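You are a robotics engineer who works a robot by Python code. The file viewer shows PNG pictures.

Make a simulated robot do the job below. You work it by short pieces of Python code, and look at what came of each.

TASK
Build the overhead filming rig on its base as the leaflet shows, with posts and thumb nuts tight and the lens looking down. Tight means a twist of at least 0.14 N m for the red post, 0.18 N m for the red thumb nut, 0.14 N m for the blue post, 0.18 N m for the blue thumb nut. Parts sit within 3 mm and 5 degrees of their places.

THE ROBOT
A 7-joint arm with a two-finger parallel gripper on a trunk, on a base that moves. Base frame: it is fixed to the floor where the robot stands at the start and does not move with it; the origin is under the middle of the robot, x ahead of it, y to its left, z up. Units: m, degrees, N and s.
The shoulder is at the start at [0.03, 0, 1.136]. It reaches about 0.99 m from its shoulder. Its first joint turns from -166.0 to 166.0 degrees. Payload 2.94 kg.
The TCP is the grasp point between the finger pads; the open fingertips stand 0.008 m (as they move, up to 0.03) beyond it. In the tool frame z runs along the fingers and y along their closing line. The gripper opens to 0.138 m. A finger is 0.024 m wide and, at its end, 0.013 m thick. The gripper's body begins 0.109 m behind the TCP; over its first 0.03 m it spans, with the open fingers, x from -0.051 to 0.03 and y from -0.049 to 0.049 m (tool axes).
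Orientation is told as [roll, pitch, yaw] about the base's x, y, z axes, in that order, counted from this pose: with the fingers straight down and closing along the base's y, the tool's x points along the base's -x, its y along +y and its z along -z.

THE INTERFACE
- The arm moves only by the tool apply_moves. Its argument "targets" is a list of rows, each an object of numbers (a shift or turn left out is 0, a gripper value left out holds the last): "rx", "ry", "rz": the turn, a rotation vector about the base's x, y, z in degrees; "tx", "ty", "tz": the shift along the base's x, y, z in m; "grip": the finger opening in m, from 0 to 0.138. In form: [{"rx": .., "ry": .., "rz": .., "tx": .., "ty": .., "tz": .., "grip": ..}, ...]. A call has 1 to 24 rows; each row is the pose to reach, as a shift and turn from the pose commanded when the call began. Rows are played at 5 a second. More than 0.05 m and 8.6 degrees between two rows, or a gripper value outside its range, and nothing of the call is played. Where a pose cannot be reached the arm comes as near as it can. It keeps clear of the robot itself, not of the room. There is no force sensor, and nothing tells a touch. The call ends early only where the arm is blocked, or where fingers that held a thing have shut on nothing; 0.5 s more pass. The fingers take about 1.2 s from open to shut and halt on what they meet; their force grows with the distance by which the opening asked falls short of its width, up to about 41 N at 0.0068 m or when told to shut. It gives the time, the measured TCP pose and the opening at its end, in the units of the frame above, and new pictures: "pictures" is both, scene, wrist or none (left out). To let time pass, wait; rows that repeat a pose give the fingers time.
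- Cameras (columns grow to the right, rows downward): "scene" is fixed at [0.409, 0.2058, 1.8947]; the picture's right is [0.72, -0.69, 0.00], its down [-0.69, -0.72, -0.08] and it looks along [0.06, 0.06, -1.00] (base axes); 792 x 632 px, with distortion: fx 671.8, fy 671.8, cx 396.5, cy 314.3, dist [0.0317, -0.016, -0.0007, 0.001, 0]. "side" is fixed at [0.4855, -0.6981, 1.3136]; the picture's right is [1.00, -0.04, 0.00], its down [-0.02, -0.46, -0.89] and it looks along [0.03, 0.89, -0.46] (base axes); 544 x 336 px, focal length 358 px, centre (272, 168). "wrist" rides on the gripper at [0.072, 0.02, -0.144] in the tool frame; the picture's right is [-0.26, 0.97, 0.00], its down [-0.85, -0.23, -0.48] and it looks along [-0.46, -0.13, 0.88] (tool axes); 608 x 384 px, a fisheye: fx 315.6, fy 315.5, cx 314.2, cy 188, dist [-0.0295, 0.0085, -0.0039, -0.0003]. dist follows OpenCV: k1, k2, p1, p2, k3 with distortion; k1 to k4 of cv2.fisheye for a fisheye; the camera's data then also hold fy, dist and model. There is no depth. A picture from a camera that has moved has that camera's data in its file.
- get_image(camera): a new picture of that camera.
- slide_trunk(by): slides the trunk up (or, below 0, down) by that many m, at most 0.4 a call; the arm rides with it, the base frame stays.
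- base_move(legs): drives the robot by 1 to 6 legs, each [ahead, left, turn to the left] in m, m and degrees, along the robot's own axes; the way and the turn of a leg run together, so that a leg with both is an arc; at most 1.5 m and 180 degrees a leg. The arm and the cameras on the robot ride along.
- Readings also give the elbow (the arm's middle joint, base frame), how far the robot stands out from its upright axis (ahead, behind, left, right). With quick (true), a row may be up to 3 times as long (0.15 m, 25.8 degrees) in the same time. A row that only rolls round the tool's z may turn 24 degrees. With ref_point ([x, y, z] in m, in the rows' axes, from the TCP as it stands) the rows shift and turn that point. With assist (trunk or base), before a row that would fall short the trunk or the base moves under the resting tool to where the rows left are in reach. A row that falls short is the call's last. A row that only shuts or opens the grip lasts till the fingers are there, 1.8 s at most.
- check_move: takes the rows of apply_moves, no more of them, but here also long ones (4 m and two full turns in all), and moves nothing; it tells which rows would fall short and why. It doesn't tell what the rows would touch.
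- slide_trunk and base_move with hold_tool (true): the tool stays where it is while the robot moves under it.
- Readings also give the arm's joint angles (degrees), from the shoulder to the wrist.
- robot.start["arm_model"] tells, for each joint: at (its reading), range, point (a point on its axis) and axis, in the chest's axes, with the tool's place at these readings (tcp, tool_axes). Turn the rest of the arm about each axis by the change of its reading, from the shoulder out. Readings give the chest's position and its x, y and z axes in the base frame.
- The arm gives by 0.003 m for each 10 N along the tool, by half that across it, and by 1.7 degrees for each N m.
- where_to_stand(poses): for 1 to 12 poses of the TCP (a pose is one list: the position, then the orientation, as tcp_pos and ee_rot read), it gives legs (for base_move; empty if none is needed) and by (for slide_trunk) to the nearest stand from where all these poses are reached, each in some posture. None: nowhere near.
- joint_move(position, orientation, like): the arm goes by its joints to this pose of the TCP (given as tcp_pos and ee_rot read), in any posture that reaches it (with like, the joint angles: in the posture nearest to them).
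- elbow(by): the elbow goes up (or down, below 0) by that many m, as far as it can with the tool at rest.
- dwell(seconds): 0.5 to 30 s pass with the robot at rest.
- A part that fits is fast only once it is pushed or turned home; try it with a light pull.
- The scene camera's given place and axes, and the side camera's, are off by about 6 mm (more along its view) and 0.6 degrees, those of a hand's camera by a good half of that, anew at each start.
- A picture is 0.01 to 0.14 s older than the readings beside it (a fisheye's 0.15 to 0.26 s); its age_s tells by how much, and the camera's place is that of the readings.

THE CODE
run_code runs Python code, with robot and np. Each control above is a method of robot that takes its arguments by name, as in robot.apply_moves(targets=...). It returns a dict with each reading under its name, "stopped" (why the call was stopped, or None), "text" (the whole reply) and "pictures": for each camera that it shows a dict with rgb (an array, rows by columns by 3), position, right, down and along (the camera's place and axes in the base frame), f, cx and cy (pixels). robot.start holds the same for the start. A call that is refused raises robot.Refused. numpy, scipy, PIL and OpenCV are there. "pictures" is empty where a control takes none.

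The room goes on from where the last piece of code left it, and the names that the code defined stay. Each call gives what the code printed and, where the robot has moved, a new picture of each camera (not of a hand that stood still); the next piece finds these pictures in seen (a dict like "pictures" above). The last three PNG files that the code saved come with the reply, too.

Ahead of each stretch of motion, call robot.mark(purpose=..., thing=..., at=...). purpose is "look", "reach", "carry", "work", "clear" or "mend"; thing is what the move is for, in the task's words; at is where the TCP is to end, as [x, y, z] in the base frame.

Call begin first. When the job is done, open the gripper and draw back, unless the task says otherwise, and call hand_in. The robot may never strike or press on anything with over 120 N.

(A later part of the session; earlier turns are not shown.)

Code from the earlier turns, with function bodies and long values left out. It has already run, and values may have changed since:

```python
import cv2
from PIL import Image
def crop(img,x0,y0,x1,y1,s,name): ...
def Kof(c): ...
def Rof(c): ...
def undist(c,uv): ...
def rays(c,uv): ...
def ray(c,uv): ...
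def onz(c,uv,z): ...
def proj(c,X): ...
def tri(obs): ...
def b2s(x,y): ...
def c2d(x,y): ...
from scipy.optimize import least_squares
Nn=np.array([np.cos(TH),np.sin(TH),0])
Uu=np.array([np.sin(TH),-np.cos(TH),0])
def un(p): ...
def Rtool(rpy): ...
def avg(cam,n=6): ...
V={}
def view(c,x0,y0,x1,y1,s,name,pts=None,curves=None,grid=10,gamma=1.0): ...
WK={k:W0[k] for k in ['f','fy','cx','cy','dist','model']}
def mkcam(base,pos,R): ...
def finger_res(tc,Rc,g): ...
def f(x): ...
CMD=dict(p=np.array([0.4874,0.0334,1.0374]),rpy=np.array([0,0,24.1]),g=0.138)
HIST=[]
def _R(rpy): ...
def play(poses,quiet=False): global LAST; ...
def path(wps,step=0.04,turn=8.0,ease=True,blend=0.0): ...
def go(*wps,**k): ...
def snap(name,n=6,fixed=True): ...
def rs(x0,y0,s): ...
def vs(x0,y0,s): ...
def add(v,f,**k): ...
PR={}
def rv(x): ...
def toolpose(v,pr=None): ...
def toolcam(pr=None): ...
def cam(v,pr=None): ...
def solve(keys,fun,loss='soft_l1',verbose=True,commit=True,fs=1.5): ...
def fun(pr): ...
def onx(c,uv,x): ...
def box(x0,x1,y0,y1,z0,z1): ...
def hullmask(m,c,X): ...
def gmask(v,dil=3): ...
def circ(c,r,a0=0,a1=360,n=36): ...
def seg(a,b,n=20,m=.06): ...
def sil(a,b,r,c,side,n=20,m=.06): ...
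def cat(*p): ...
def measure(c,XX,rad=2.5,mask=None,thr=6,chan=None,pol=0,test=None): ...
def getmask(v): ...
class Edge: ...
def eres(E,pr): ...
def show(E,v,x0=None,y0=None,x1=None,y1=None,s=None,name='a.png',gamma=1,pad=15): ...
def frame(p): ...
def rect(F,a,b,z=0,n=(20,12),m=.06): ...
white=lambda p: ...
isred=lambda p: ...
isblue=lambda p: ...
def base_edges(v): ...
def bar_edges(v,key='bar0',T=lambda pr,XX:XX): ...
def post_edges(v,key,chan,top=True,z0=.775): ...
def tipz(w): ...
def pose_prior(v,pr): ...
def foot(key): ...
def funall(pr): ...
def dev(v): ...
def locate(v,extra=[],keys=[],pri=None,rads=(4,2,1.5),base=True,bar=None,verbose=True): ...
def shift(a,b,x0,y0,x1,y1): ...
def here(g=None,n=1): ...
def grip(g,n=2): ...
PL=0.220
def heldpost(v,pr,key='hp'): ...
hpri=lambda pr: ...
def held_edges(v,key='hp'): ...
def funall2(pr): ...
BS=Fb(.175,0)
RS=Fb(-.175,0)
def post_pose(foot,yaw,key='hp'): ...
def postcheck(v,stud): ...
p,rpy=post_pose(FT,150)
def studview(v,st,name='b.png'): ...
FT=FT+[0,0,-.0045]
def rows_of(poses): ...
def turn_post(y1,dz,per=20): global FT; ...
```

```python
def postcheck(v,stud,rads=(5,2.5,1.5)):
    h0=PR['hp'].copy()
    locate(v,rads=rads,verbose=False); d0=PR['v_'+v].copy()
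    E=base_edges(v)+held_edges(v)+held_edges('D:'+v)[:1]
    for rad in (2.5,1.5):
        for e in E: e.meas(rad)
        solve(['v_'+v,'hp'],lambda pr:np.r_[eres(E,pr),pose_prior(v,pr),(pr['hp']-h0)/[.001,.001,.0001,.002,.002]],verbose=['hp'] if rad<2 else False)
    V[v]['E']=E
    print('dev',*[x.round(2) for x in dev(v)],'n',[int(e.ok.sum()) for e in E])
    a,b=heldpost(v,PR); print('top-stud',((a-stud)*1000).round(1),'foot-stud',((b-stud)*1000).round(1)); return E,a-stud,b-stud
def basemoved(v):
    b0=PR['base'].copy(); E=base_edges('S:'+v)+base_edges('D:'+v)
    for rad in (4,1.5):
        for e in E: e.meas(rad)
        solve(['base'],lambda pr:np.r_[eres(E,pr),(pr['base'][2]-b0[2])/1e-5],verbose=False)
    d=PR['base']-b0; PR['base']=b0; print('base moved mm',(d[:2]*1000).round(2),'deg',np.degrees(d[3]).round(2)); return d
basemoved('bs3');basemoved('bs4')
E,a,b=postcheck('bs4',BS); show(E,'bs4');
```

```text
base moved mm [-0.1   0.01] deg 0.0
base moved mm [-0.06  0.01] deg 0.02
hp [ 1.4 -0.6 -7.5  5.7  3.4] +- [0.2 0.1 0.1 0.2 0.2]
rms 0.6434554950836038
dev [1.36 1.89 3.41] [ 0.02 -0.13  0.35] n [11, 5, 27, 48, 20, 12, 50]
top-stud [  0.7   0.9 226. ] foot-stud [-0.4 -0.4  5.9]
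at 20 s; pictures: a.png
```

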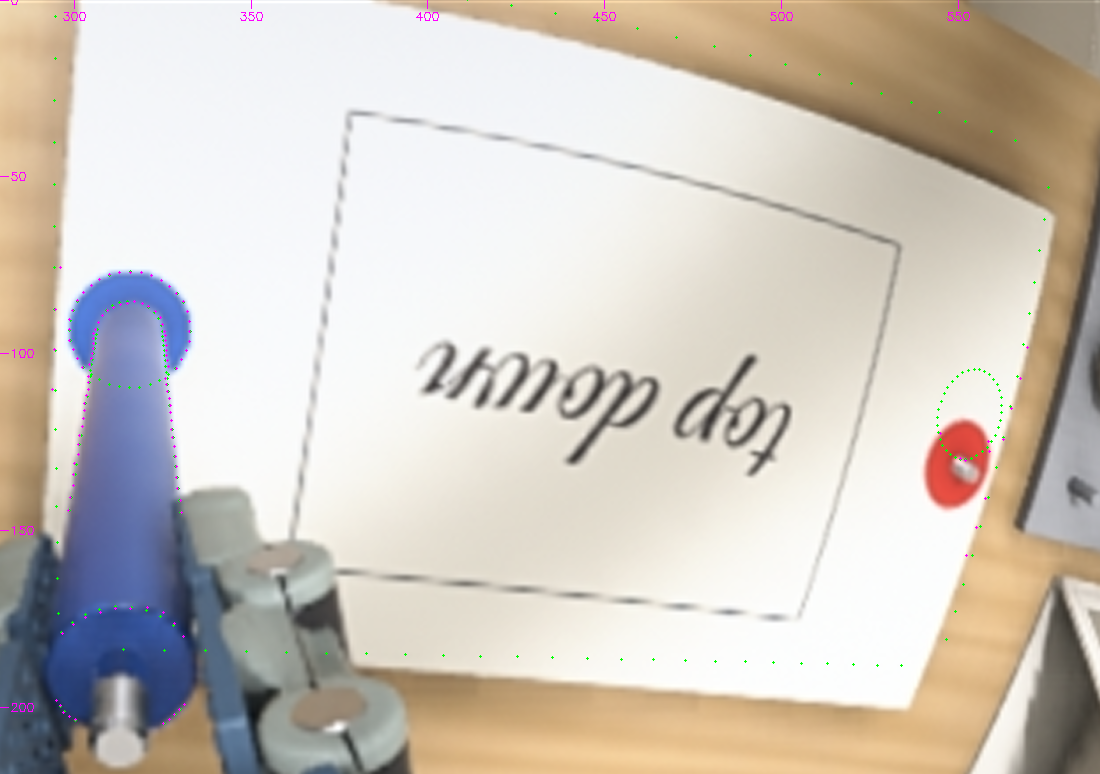

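```python
w=avg('wrist',3); print(w['age_s'],V['bs4']['W']['age_s'],shift(V['bs4']['W']['rgb'],w['rgb'],400,90,510,140))
import time; time.sleep(0.5)
w=avg('wrist',3); print(w['age_s'],shift(V['bs4']['W']['rgb'],w['rgb'],400,90,510,140))
view(w,0,0,608,384,1.5,'a.png',pts=proj(cam('bs4'),[RS,BS]),grid=50)
```

```text
0.196 0.196 (array([-0.,  0.]), 1.0)
0.196 (array([ 0., -0.]), 0.999)
at 20 s; pictures: a.png
```

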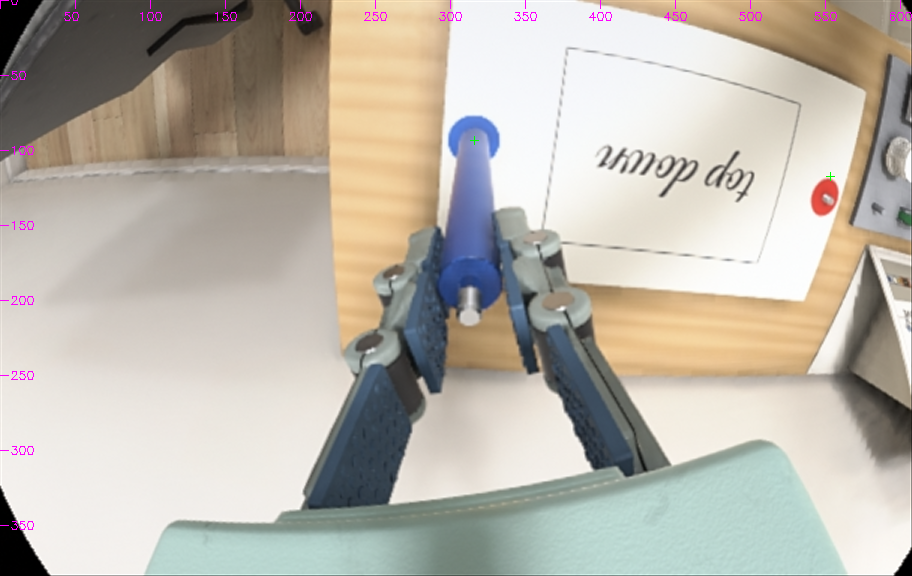

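```python
_snap=snap
def snap(name,wait=True,loose=1,**k):
    global LAST
    if wait: LAST=robot.dwell(seconds=0.5)
    e=_snap(name,**k); e['loose']=loose
    print(name,'err mm',((e['pos']-e['cp'])*1000).round(1),'deg',(_R(e['rpy'])*_R(e['crpy']).inv()).as_rotvec(degrees=True).round(2),'z',e['pos'][2],'open',e['open'])
    return e
snap('bs5',loose=4); E,a,b=postcheck('bs5',BS)
turn_post(-70,0.0); snap('bs6',loose=4); E,a,b=postcheck('bs6',BS); basemoved('bs6')
```

```text
bs5 err mm [1.  2.5 4.5] deg [0.32 0.01 0.2 ] z 0.994 open 0.022
hp [ 1.5 -0.7 -7.5  5.5  3.5] +- [0.2 0.1 0.1 0.2 0.1]
rms 0.47488768771755563
dev [1.19 1.78 3.36] [ 0.01 -0.15  0.24] n [58, 33, 27, 48, 19, 12, 50]
top-stud [  0.4   0.6 225.9] foot-stud [-0.3 -0.4  5.9]
t 22.3 cmd [ 0.773  -0.1623  0.9895] [ -1.1  -1.  -70. ] err mm [1.3 0.9 3.6] deg [ 0.2  -0.11  0.29] open 0.022 q7 46.1 chz 1.1367
bs6 err mm [1.3 1.  3.6] deg [ 0.2  -0.11  0.29] z 0.9931 open 0.022
hp [ 1.4 -0.4 -7.5  6.1  3.5] +- [0.1 0.1 0.1 0.2 0.2]
rms 0.5778868089848279
dev [0.89 0.74 2.95] [ 0.18 -0.03  0.26] n [32, 0, 27, 49, 18, 12, 50]
top-stud [  0.4  -0.6 225.5] foot-stud [0.1 0.6 5.4]
base moved mm [-0.06  0.01] deg 0.01
at 23 s; pictures: scene, wrist, side
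```

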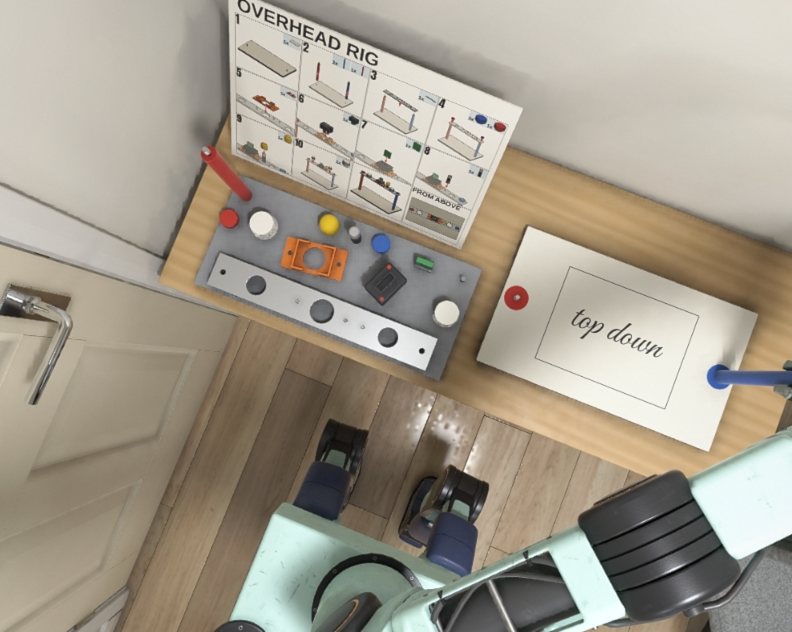

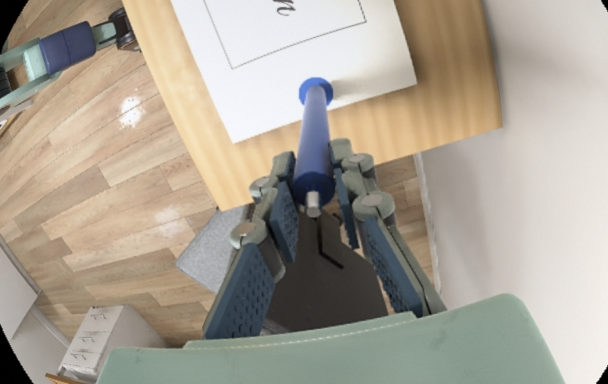

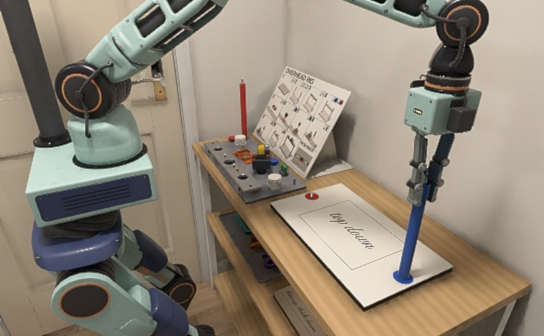

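```python
def spin_poses(dy,dz=0,axis=None,per=20,start=None,g=None,ease=True):
    p0,rpy0=(CMD['p'],CMD['rpy']) if start is None else start[:2]
    ax=np.array(p0) if axis is None else np.r_[axis[:2],p0[2]]
    n=max(1,int(np.ceil(abs(dy)/per+(0.9 if ease else 0)))); w=np.ones(n)
    if ease and n>=3: w[0]=.6;w[-1]=.5
    ts=np.cumsum(w)/w.sum()
    return [(ax+rv([0,0,np.radians(dy*t)])@(p0-ax)+[0,0,dz*t],rpy0+[0,0,dy*t],g) for t in ts]
play(spin_poses(-115,0,axis=FT)); snap('bs7',loose=4); E,a,b=postcheck('bs7',BS); basemoved('bs7'); print(LAST['text'])
```

```text
t 24.6 cmd [ 0.7703 -0.1614  0.9895] [  -1.1   -1.  -185. ] err mm [0.5 0.8 2. ] deg [-0.08 -0.04  0.29] open 0.022 q7 151.8 chz 1.1366
bs7 err mm [0.5 0.8 2. ] deg [-0.08 -0.04  0.29] z 0.9915 open 0.022
hp [ 1.3 -0.6 -7.5  5.6  3. ] +- [0.1 0.1 0.1 0.2 0.2]
rms 0.5176119949707546
dev [0.48 0.66 2.21] [ 0.09 -0.13  0.23] n [55, 31, 27, 48, 19, 11, 50]
top-stud [ -0.4  -0.7 224.8] foot-stud [0.4 0.1 4.7]
base moved mm [-0.03  0.  ] deg 0.01
time: 25.1
tcp_pos: [0.7708, -0.1606, 0.9915]
ee_rot: [-1.0, -1.0, 175.3]
opening: 0.022
joint angles: [20.3, 54.6, -41.5, 60.9, 34.4, 76.7, 151.8]
elbow: [0.4717, 0.0053, 1.3242]
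trunk travel left (down, up): [-0.357, 0.097]
robot x, y, heading: [0.1373, -0.0032, 24.1]
stands out: [0.591, 0.283, 0.283, 0.481]
chest position: [0.1375, -0.0019, 1.1366]
chest axes: [[0.9125, 0.4092, 0.0004], [-0.4092, 0.9125, -0.0006], [-0.0006, 0.0004, 1.0]]
at 25 s; pictures: scene, wrist, side
```

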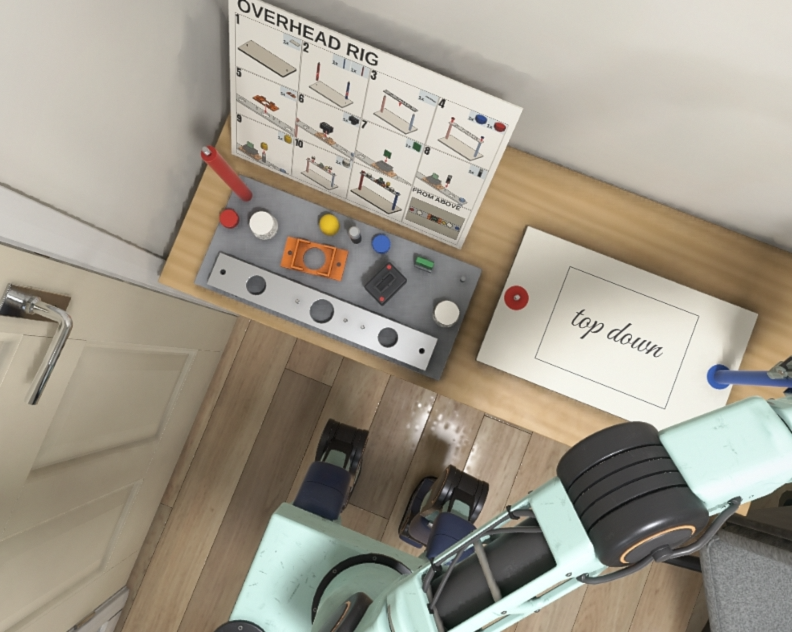

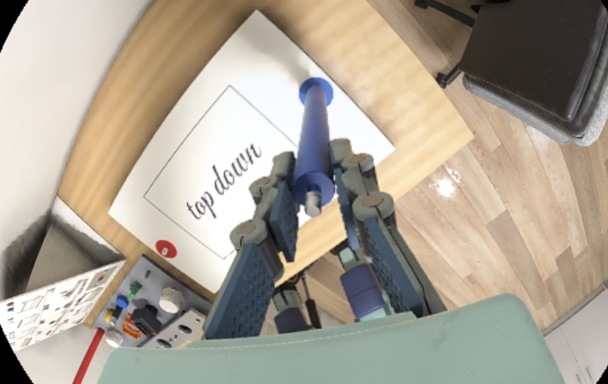

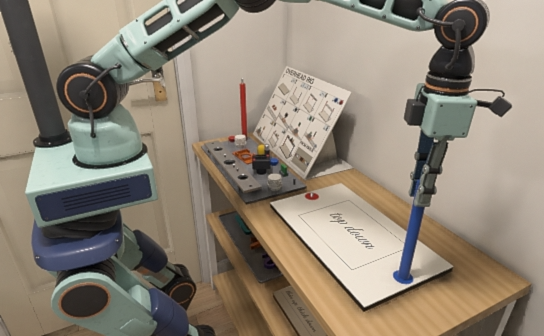

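```python
AM=robot.start['arm_model']
def fk(r):
    p=np.array(AM['tcp']);R=np.array(AM['tool_axes']).T
    for i in range(6,-1,-1):
        Q=rv(np.array(AM['axis'][i])*np.radians(r['joint angles'][i]-AM['at'][i])); o=np.array(AM['point'][i]); p=o+Q@(p-o);R=Q@R
    C=np.array(r['chest axes']).T
    return np.array(r['chest position'])+C@p,C@R
print(fk(LAST)[0],toolpose('bs7')[0])
for h in HIST[-6:]: print(fk(h[4])[0],h[4]['tcp_pos'])
play([(CMD['p']+[0,0,.0045],CMD['rpy'],None)]); snap('bs8',loose=6); E,a,b=postcheck('bs8',BS)
print(shift(V['bs7']['D']['rgb'],V['bs8']['D']['rgb'],420,90,470,135))
```

```text
[ 0.7709 -0.1583  0.9921] [ 0.7708 -0.1607  0.9917]
[ 0.7701 -0.1577  1.0038] [0.7693, -0.1584, 1.0048]
[ 0.7705 -0.1581  0.994 ] [0.7697, -0.1584, 0.9952]
[ 0.7702 -0.1573  0.9933] [0.7698, -0.1584, 0.9952]
[ 0.7743 -0.1567  0.9933] [0.7739, -0.1569, 0.994]
[ 0.7741 -0.1606  0.993 ] [0.7743, -0.1614, 0.9931]
[ 0.7709 -0.1582  0.9921] [0.7708, -0.1606, 0.9915]
t 25.4 cmd [ 0.7703 -0.1614  0.994 ] [  -1.1   -1.  -185. ] err mm [ 0.5  0.7 -2.5] deg [-0.08 -0.04  0.19] open 0.022 q7 151.8 chz 1.1364
bs8 err mm [ 0.5  0.7 -2.5] deg [-0.08 -0.04  0.19] z 0.9915 open 0.022
hp [ 1.3 -0.5 -7.5  5.7  2.9] +- [0.1 0.1 0.1 0.2 0.2]
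rms 0.49883374437453465
dev [ 0.4   0.6  -2.27] [ 0.11 -0.12  0.2 ] n [54, 30, 27, 47, 19, 11, 50]
top-stud [ -0.5  -0.8 224.8] foot-stud [0.4 0.3 4.7]
(array([0.07, 0.01]), 0.999)
at 26 s; pictures: scene, wrist, side
```

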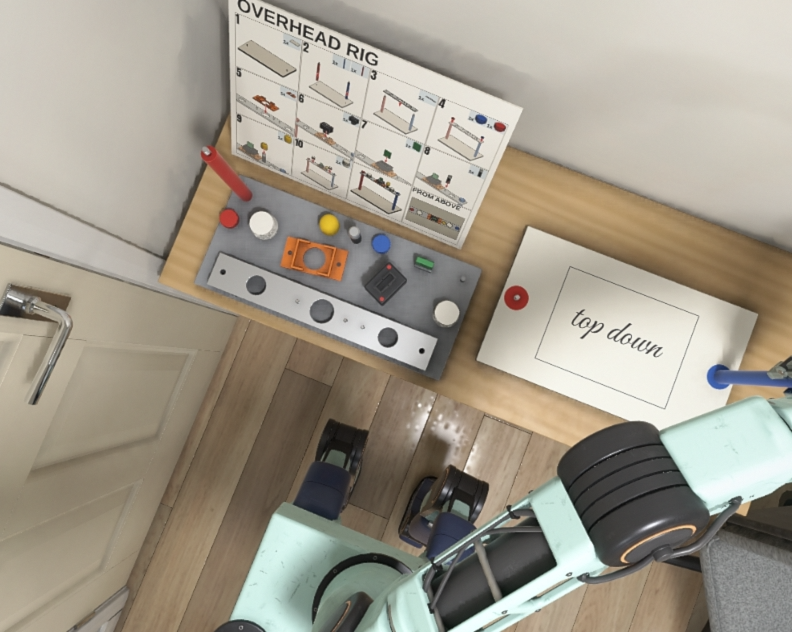

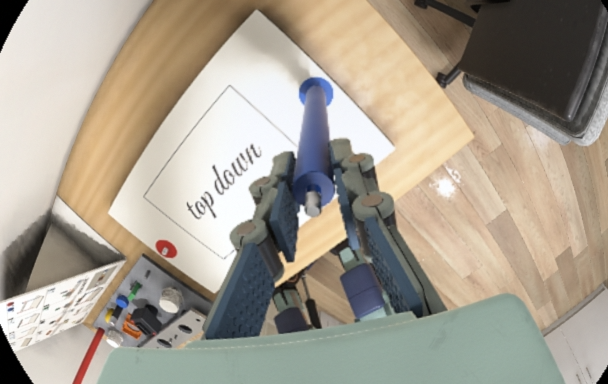

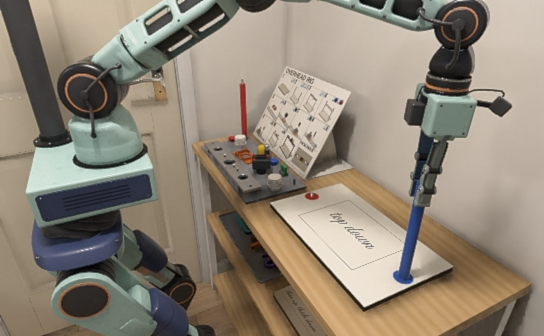

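```python
def rewind(p,yaw,gopen):
    st=(np.array(p,float),np.array([0,0,CMD['rpy'][2]]),gopen)
    first=[(np.r_[CMD['p'][:2],p[2]],CMD['rpy'].copy(),None)] if abs(p[2]-CMD['p'][2])>.0015 else []
    q=first[0][0] if first else CMD['p'].copy()
    ps=first+[(q,CMD['rpy'].copy(),gopen)]
    if np.linalg.norm(st[0]-q)>.0005 or abs(CMD['rpy'][:2]).max()>.1: ps.append((st[0],st[1]+[0,0,6],gopen)); st=ps[-1]
    return play(ps+spin_poses(yaw-st[1][2],start=st,per=23))
BX=BS[:2]-[.0007,.0011]
rewind([*BX,0.9915],155,0.036); snap('bs9')
PR['tmp']=np.r_[BS[:2],BS[2]+.2247,.0108]
t0=PR['tmp'].copy()
E=locate('bs9',post_edges('bs9','tmp',None,z0=.79),['tmp'],lambda pr:(pr['tmp']-t0)/[.003,.003,.0007,.0002])
print('post rel tool',PR['tmp'][:3]-toolpose('bs9')[0]); show(E,'bs9',250,60,400,230);
```

```text
t 30.4 cmd [ 0.772  -0.1608  0.9915] [  0.   0. 155.] err mm [-0.9  1.6  1. ] deg [-0.27 -0.1   0.2 ] open 0.036 q7 -159.9 chz 1.1366
bs9 err mm [-0.7  1.6  0.8] deg [-0.18 -0.14  0.1 ] z 0.9923 open 0.036
v_bs9 [ 1.3 -1.3 -0.6  1.8  0.5  0.2] +- [0.3 0.3 0.4 1.1 1.2 0.9]
tmp [ 772.1 -159.   999.1   10.8] +- [0.4 0.4 0.7 0.1]
rms 0.505473439967835
dev [0.63 0.23 0.24] [-0.07 -0.11  0.11] n [58, 0, 27, 39, 23]
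post rel tool [-0.0005  0.0016  0.0074]
at 31 s; pictures: scene, wrist, side, a.png
```

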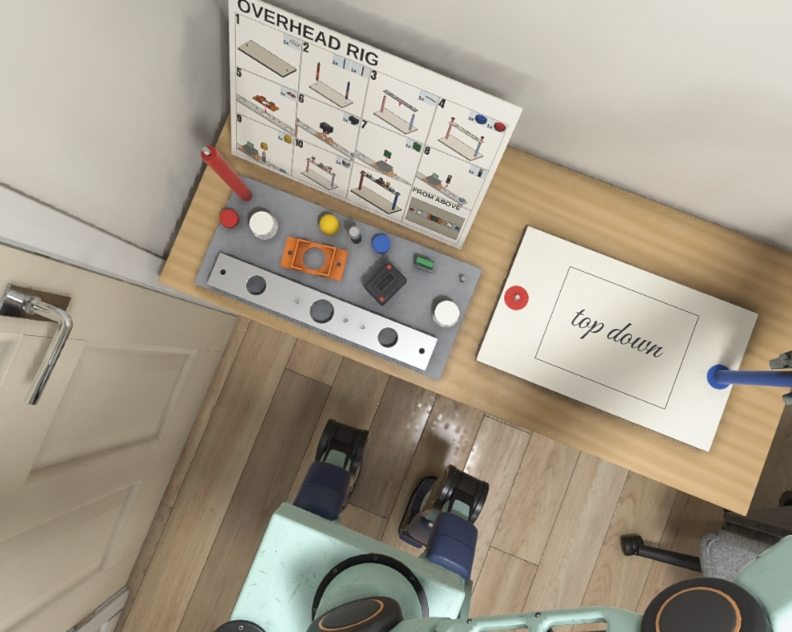

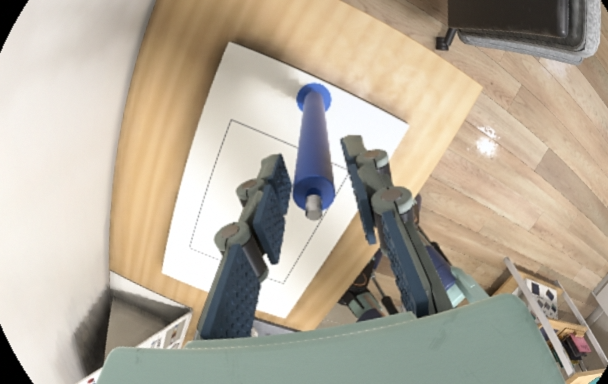

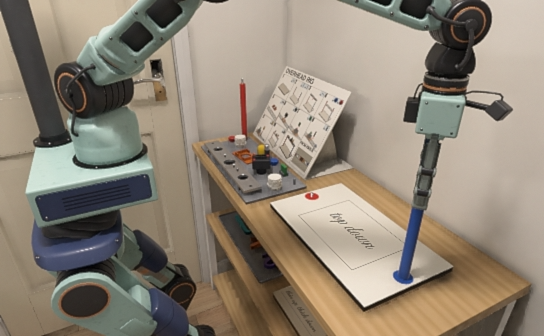

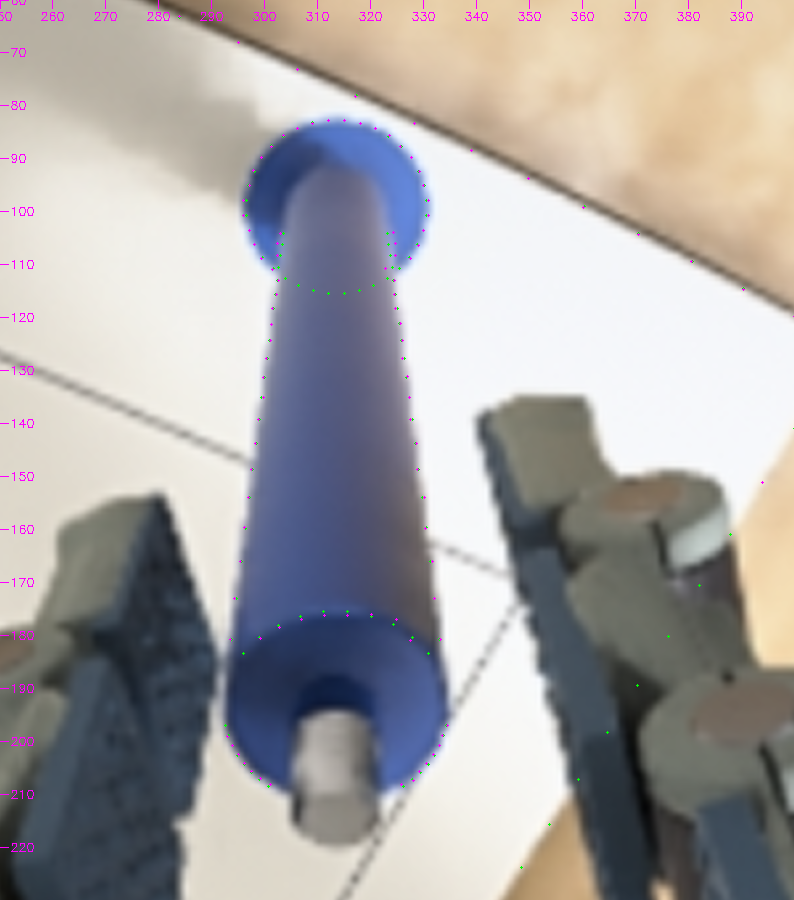

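```python
BX=BX+[-.0003,.0009]
st=(np.r_[BX,0.9915],CMD['rpy'].copy(),0.0185)
play([st]*4+spin_poses(-345,-.003,start=st,per=22)); snap('bs10',loose=5)
PR['hp']=np.array([0,0,-.0075,0,0.])
E,a,b=postcheck('bs10',BS); basemoved('bs10'); print(fk(LAST)[0])
```

```text
t 35.7 cmd [ 0.7717 -0.1599  0.9885] [   0.    0. -190.] err mm [ 1.3 -0.3  2. ] deg [-0.12 -0.08 -0.3 ] open 0.0223 q7 157.0 chz 1.1367
bs10 err mm [ 1.3 -0.3  2. ] deg [-0.12 -0.08 -0.3 ] z 0.9905 open 0.0223
hp [-1.1 -0.  -7.5  0.3  0.1] +- [0.2 0.1 0.1 0.2 0.2]
rms 0.5229606306004959
dev [ 1.05 -0.07  1.85] [ 0.19 -0.02 -0.2 ] n [54, 31, 27, 49, 20, 11, 50]
top-stud [ -1.   -0.1 223.4] foot-stud [0.4 0.3 3.4]
base moved mm [-0.06 -0.01] deg -0.0
[ 0.7725 -0.159   0.9906]
at 36 s; pictures: scene, wrist, side
```

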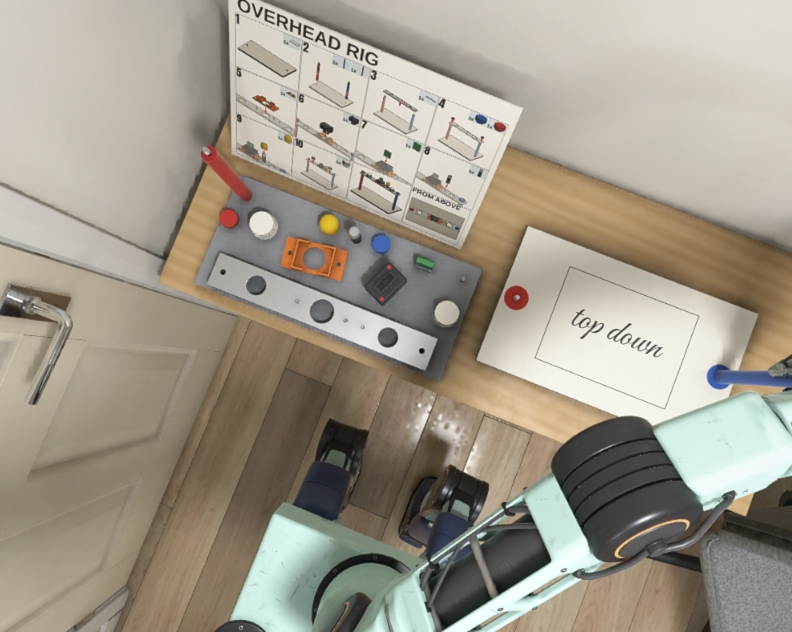

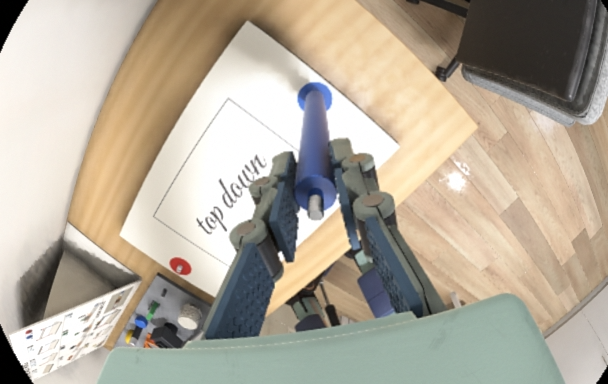

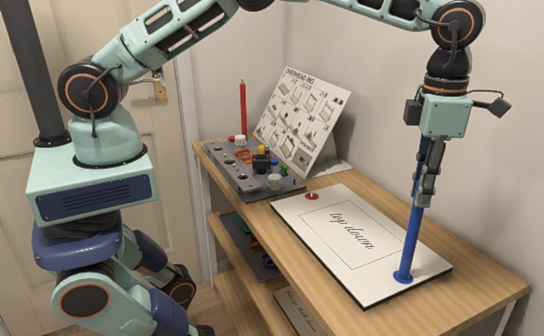

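```python
def stroke(g,dy=-345,dz=-.0018,per=22):
    st=(CMD['p'].copy(),CMD['rpy'].copy(),g)
    return play([st]*3+spin_poses(dy,dz,start=st,per=per))
rewind([*BX,0.9900],155,0.034); snap('bs11',wait=False)
stroke(0.0185); snap('bs12',loose=5)
E,a,b=postcheck('bs12',BS); basemoved('bs12'); print(fk(LAST)[0])
Image.fromarray(np.hstack([view(V[k]['W'],260,70,380,230,4,None) for k in ['bs10','bs12']])).save('a.png')
```

```text
t 40.5 cmd [ 0.7717 -0.1599  0.99  ] [  0.   0. 155.] err mm [-0.8  0.4  1.7] deg [-0.18  0.08  0.1 ] open 0.0342 q7 -159.7 chz 1.1366
bs11 err mm [-0.8  0.4  1.7] deg [-0.18  0.08  0.1 ] z 0.9917 open 0.0342
t 45.1 cmd [ 0.7717 -0.1599  0.9882] [   0.    0. -190.] err mm [0.4 2.  1.9] deg [-0.02 -0.1  -0.2 ] open 0.0218 q7 156.7 chz 1.1367
bs12 err mm [0.4 2.  1.9] deg [-0.03 -0.2  -0.1 ] z 0.9901 open 0.0218
hp [ 0.3 -0.  -7.5  1.   0.4] +- [0.1 0.1 0.1 0.2 0.1]
rms 0.4529935229918859
dev [0.19 0.4  1.83] [ 0.11 -0.12  0.03] n [54, 31, 27, 48, 19, 11, 50]
top-stud [ -0.5   0.2 223.1] foot-stud [0.6 0.1 3.1]
base moved mm [-0.05 -0.  ] deg 0.01
[ 0.7719 -0.1585  0.99  ]
at 46 s; pictures: scene, wrist, side, a.png
```

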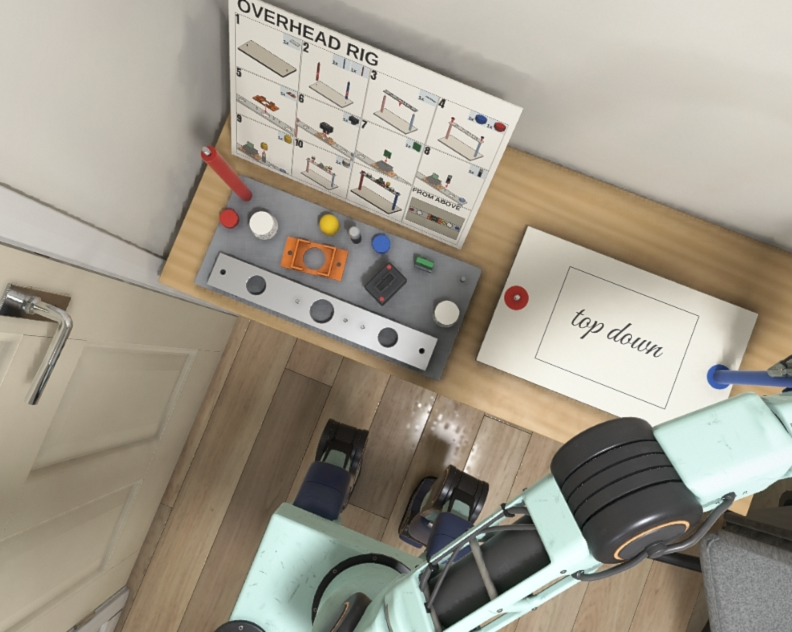

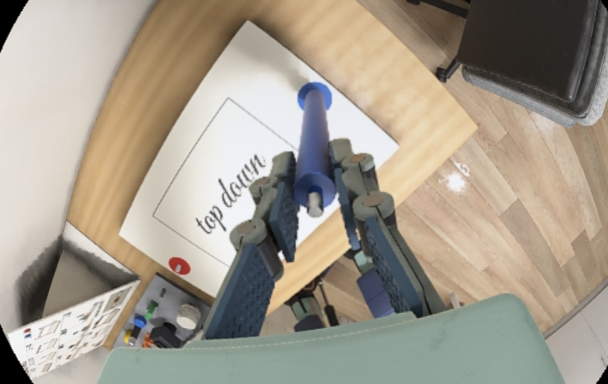

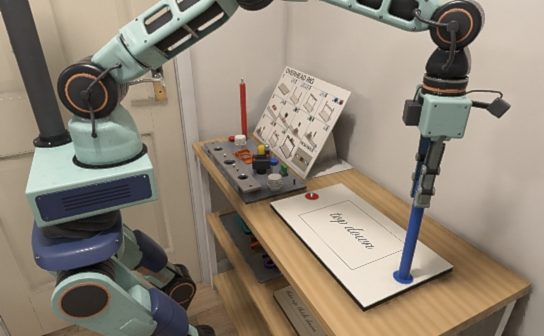

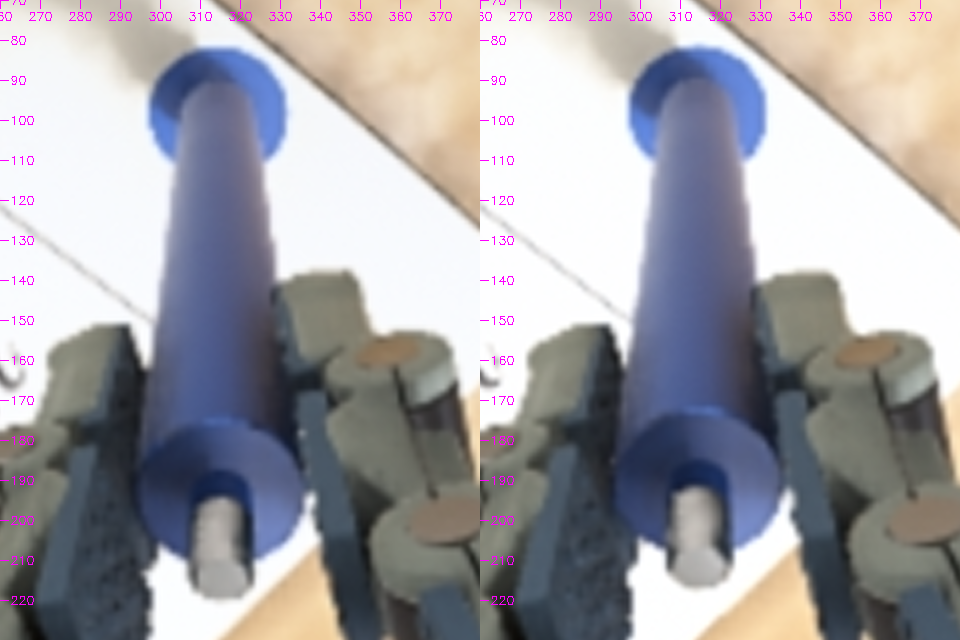

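```python
for h in HIST[-6:]: print((fk(h[4])[0]-h[0])*1000,h[2],h[4]['joint angles'],np.degrees(cv2.Rodrigues(fk(h[4])[1]@Rtool(h[1]).T)[0].ravel()))
ks=['bs3','bs7','bs9','bs10','bs11','bs12']
r1=np.hstack([view(V[k]['D'],390,264,416,288,10,None,gamma=.6,grid=0) for k in ks])
r2=np.hstack([view(V[k]['S'],705,364,731,388,10,None,gamma=.8,grid=0) for k in ks])
r3=np.hstack([view(V[k]['D'],408,165,434,205,10,None,gamma=.6,grid=0) for k in ks])
Image.fromarray(np.vstack([r1,r2,r3])).save('a.png')
```

```text
[0.5633 3.1925 2.5563] [0.5106 0.7581 1.9777] [20.3, 54.6, -41.5, 60.9, 34.4, 76.7, 151.8] [-0.0988 -0.1582  0.1911]
[ 0.4405  2.5835 -1.4272] [ 0.5106  0.6581 -2.5223] [20.2, 54.4, -41.6, 61.1, 34.3, 76.7, 151.8] [-0.1689 -0.0965  0.1451]
[-0.229   0.8839  0.3411] [-0.8578  1.566   1.    ] [52.7, 49.9, 25.4, 62.7, -20.5, 71.3, -159.9] [-0.2447 -0.1093  0.1388]
[0.9017 0.8302 2.1794] [ 1.3422 -0.334   2.    ] [18.9, 54.3, -42.8, 62.5, 34.8, 74.9, 157.0] [-0.07   -0.0349 -0.3517]
[-0.2551  2.0871  0.9709] [-0.7578  0.366   1.7   ] [52.7, 50.1, 25.8, 62.6, -20.8, 71.6, -159.7] [-0.1589  0.1569  0.2578]
[0.265  1.3878 1.9006] [0.4422 1.966  1.9   ] [18.9, 54.1, -42.5, 62.9, 34.6, 74.5, 156.7] [-0.0722 -0.1533 -0.0384]
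at 46 s; pictures: a.png
```

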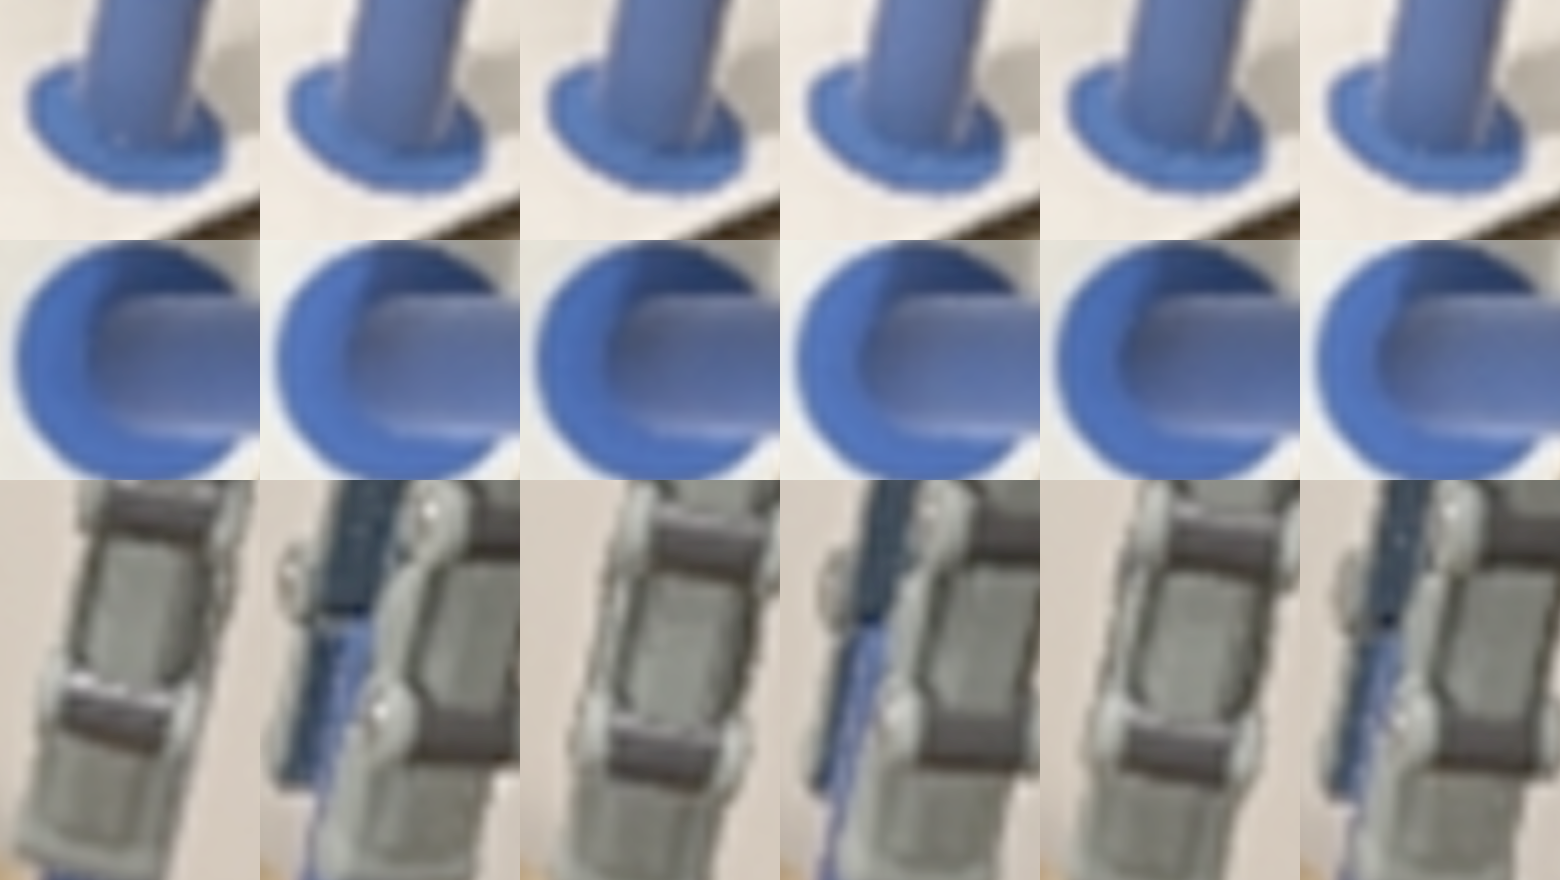

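```python
def relpose(v0,v1,zpl=None):
    """small tool motion between two wrist views, from tracked background points"""
    A=cv2.cvtColor(V[v0]['W']['rgb'],cv2.COLOR_RGB2GRAY);B=cv2.cvtColor(V[v1]['W']['rgb'],cv2.COLOR_RGB2GRAY)
    m=cv2.dilate(gmask(v0)|gmask(v1),np.ones((21,21),np.uint8)); m[70:250,280:350]=1
    B=np.clip(B*(A[m==0].mean()/B[m==0].mean()),0,255).round().astype(np.uint8)
    p0=cv2.goodFeaturesToTrack(A,200,0.01,7,mask=(1-m)); p1,st,er=cv2.calcOpticalFlowPyrLK(A,B,p0,None,winSize=(15,15),maxLevel=2)
    ok=st.ravel()==1; p0=p0[ok,0];p1=p1[ok,0]
    PR.setdefault('v_'+v0,np.zeros(6)); c=cam(v0); r=rays(c,p0); T=toolpose(v0)[0]
    X=c['position']+r*((.775-c['position'][2])/np.minimum(r[:,2],-.05))[:,None]
    u=X@Uu;n=X@Nn; on=(n>.45)&(n<.88)&(u<.59)&(u>-.44)
    X=X[on];p0=p0[on];p1=p1[on]
    def f(x):
        Q=rv(x[3:]*1e-3); c2=mkcam(WK,T+Q@(c['position']-T)+x[:3]*1e-3,Rof(c)@Q.T)
        return np.r_[(proj(c2,X)-p1).ravel()/.2,x[3:5]/3]
    s=least_squares(f,np.zeros(6),loss='soft_l1')
    print('rel',v0,v1,'mm',s.x[:3].round(2),'deg',np.degrees(s.x[3:]*1e-3).round(3),'n',len(X),'=> twist %.2f Nm'%(-np.degrees(s.x[5]*1e-3)/1.7))
    return s.x
grip(0.034,1); snap('bs13'); relpose('bs12','bs13'); print(V['bs12']['q'],V['bs13']['q'])
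```

```text
t 46.1 cmd [ 0.7717 -0.1599  0.9882] [   0.    0. -190.] err mm [ 0.5 -0.6  0.6] deg [ 0.08 -0.12 -0.2 ] open 0.0341 q7 156.8 chz 1.1366
bs13 err mm [ 0.6 -0.7  0.8] deg [-0.02 -0.1  -0.1 ] z 0.989 open 0.0341
rel bs12 bs13 mm [ 0.43 -0.18 -0.69] deg [-0.054 -0.036 -0.023] n 77 => twist 0.01 Nm
[18.9, 54.1, -42.5, 62.9, 34.6, 74.5, 156.7] [19.1, 54.2, -42.4, 62.7, 34.6, 74.5, 156.7]
at 47 s; pictures: scene, wrist, side
```

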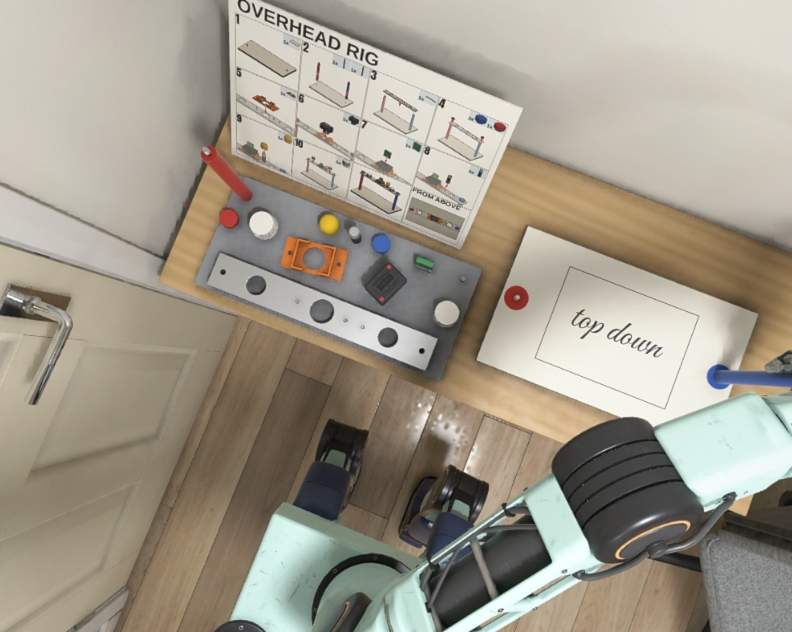

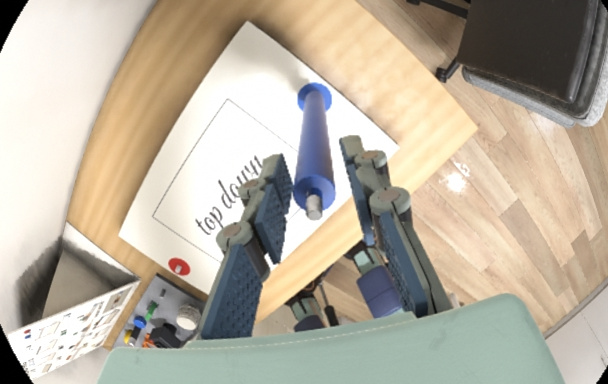

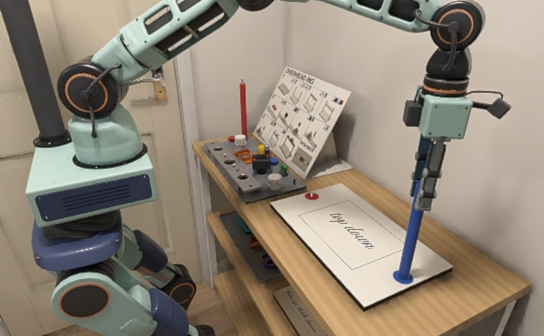

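```python
def rewind(p,yaw,gopen=None):
    """turn back with open fingers, drifting to p on the way"""
    ps=here(gopen) if gopen is not None and abs(CMD['g']-gopen)>.001 else []
    sp=spin_poses(yaw-CMD['rpy'][2],per=23); n=len(sp); d=np.array(p)-CMD['p']
    return play(ps+[(q+d*(i+1)/n,np.r_[r[:2]*(1-(i+1)/n),r[2]],g) for i,(q,r,g) in enumerate(sp)])
def posttop(v,stud,z0):
    PR['tmp']=np.r_[stud[:2],z0,.0108]; t0=PR['tmp'].copy()
    locate(v,rads=(5,2),verbose=False)
    E=locate(v,post_edges(v,'tmp',None,z0=.9),['tmp'],lambda pr:(pr['tmp']-t0)/[.0002,.0002,.01,.0001],verbose=False)
    print(v,'post top - 0.220 above base (mm): %.1f'%((PR['tmp'][2]-stud[2]-PL)*1000),'rel tool',((PR['tmp'][:3]-toolpose(v)[0])*1000).round(1))
def twistcheck(n,gopen=0.034):
    snap(n+'a',loose=5); grip(gopen,1); snap(n+'b'); return relpose(n+'a',n+'b')
rewind([*BX,0.9882],155)
stroke(0.0185,dz=-.0016); twistcheck('bs14'); basemoved('bs14b')
for v in ['bs9','bs13','bs14b']: posttop(v,BS,.997)
```

```text
t 50.2 cmd [ 0.7717 -0.1599  0.9882] [  0.   0. 155.] err mm [ 0.4 -0.2  0.7] deg [0.  0.  0.1] open 0.0341 q7 -159.6 chz 1.1366
t 55.1 cmd [ 0.7717 -0.1599  0.9866] [   0.    0. -190.] err mm [ 0.5 -0.2  0.2] deg [ 0.08 -0.12  0.1 ] open 0.0221 q7 156.6 chz 1.1366
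bs14a err mm [ 0.5 -0.3  0.2] deg [ 0.08 -0.12  0.2 ] z 0.9868 open 0.0221
t 56.2 cmd [ 0.7717 -0.1599  0.9866] [   0.    0. -190.] err mm [ 0.5 -0.1  0.2] deg [ 0.08 -0.12  0.2 ] open 0.0345 q7 156.6 chz 1.1366
bs14b err mm [ 0.5 -0.2  0.2] deg [ 0.08 -0.12  0.2 ] z 0.9868 open 0.0345
rel bs14a bs14b mm [ 0.16 -0.02 -0.01] deg [-0.005  0.032  0.06 ] n 68 => twist -0.04 Nm
base moved mm [-0.05  0.  ] deg 0.0
bs9 post top - 0.220 above base (mm): 6.0 rel tool [0.1 1.1 8.8]
bs13 post top - 0.220 above base (mm): 3.5 rel tool [0.  0.5 9.2]
bs14b post top - 0.220 above base (mm): 1.7 rel tool [ 0.  -0.1  9.3]
at 57 s; pictures: scene, wrist, side
```

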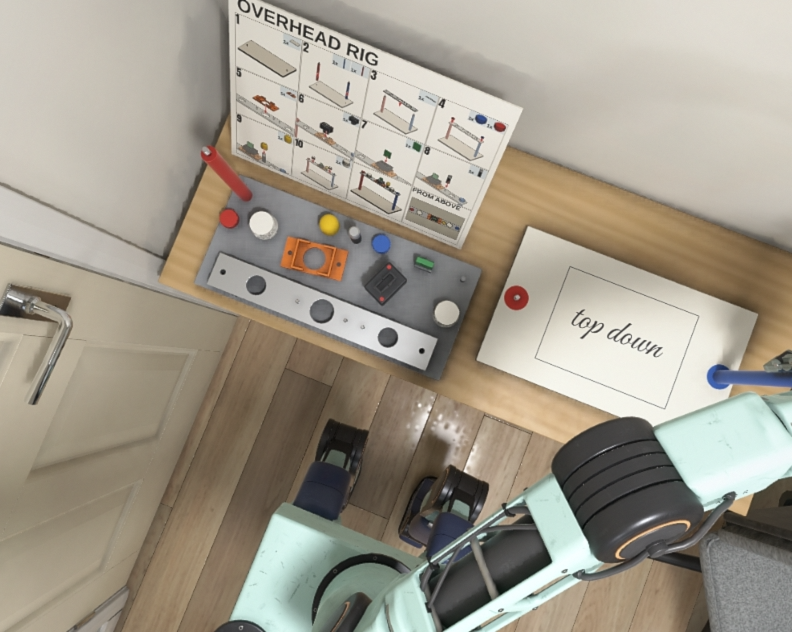

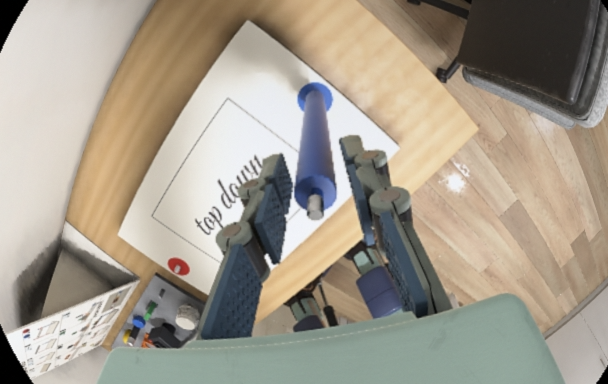

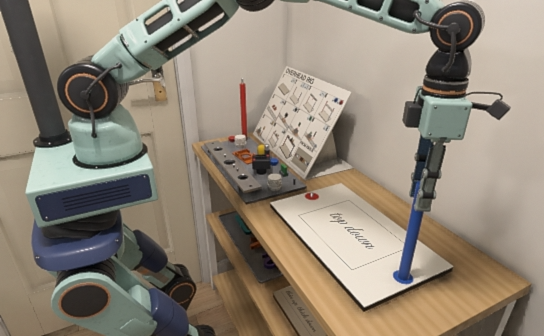

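```python
rewind([*BX,0.9866],155)
stroke(0.0185,dy=-120,dz=-.0006,per=16); snap('bs15a',loose=8); locate('bs15a',rads=(6,3,1.5)); basemoved('bs15a')
```

```text
t 60.3 cmd [ 0.7717 -0.1599  0.9866] [  0.   0. 155.] err mm [0.7 0.6 1.5] deg [-0.05  0.13  0.2 ] open 0.0345 q7 -160.1 chz 1.1367
t 63.5 cmd [ 0.7717 -0.1599  0.986 ] [ 0.  0. 35.] err mm [0.4 1.8 2.5] deg [ 0.06 -0.08  0.2 ] open 0.0222 q7 -50.7 chz 1.1367
bs15a err mm [0.4 1.9 2.5] deg [ 0.06 -0.08  0.2 ] z 0.9885 open 0.0222
v_bs15a [ 0.2 -0.8 -1.2 -4.7 -4.9  1.1] +- [0.4 0.4 0.6 2.  1.8 0.8]
rms 0.42271193017260483
dev [0.63 1.06 1.3 ] [-0.21 -0.36  0.26] n [52, 33, 27]
base moved mm [-0.07  0.  ] deg 0.01
at 64 s; pictures: scene, wrist, side
```

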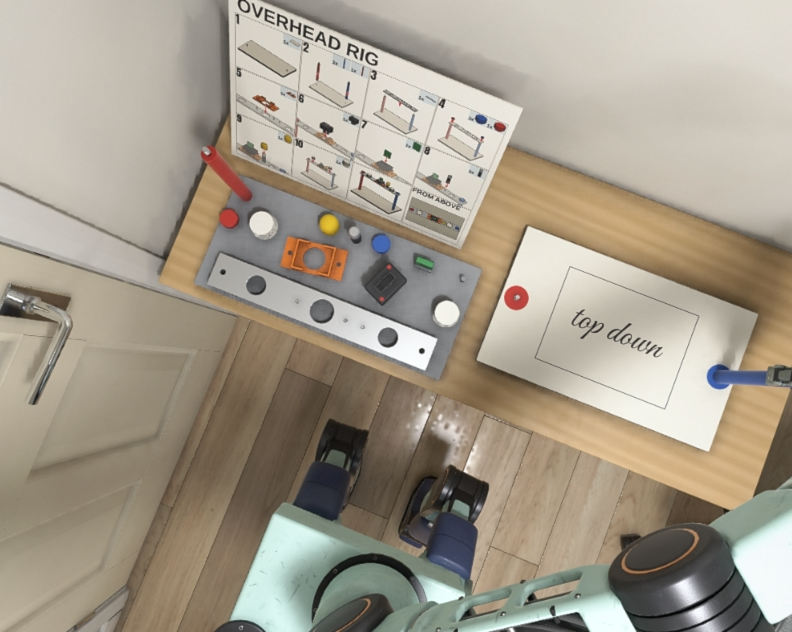

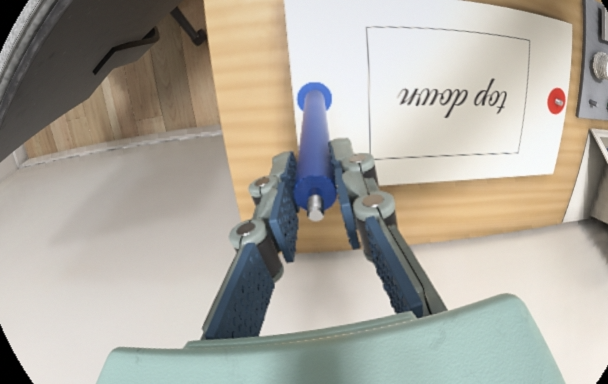

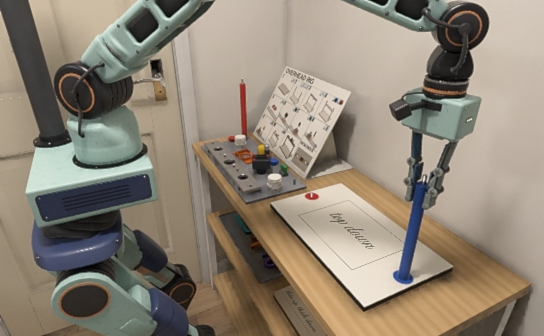

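```python
play(spin_poses(-110,-.0003,per=16)); snap('bs16a',loose=8); locate('bs16a',rads=(6,3,1.5)); basemoved('bs16a')
Image.fromarray(np.hstack([view(V[k]['W'],260,70,380,230,4,None) for k in ['bs14a','bs15a','bs16a']])).save('a.png')
```

```text
t 66.1 cmd [ 0.7717 -0.1599  0.9857] [  0.   0. -75.] err mm [0.8 1.5 0.3] deg [0.07 0.12 0.2 ] open 0.0222 q7 50.1 chz 1.1367
bs16a err mm [0.8 1.4 0.3] deg [0.07 0.12 0.2 ] z 0.986 open 0.0222
v_bs16a [-0.  -1.1 -0.1 -2.   1.  -0.7] +- [0.4 0.5 0.4 2.3 1.8 1.8]
rms 0.41988170107513667
dev [0.83 0.27 0.18] [-0.04  0.18  0.16] n [33, 0, 28]
base moved mm [-0.07  0.01] deg 0.0
at 67 s; pictures: scene, wrist, side, a.png
```

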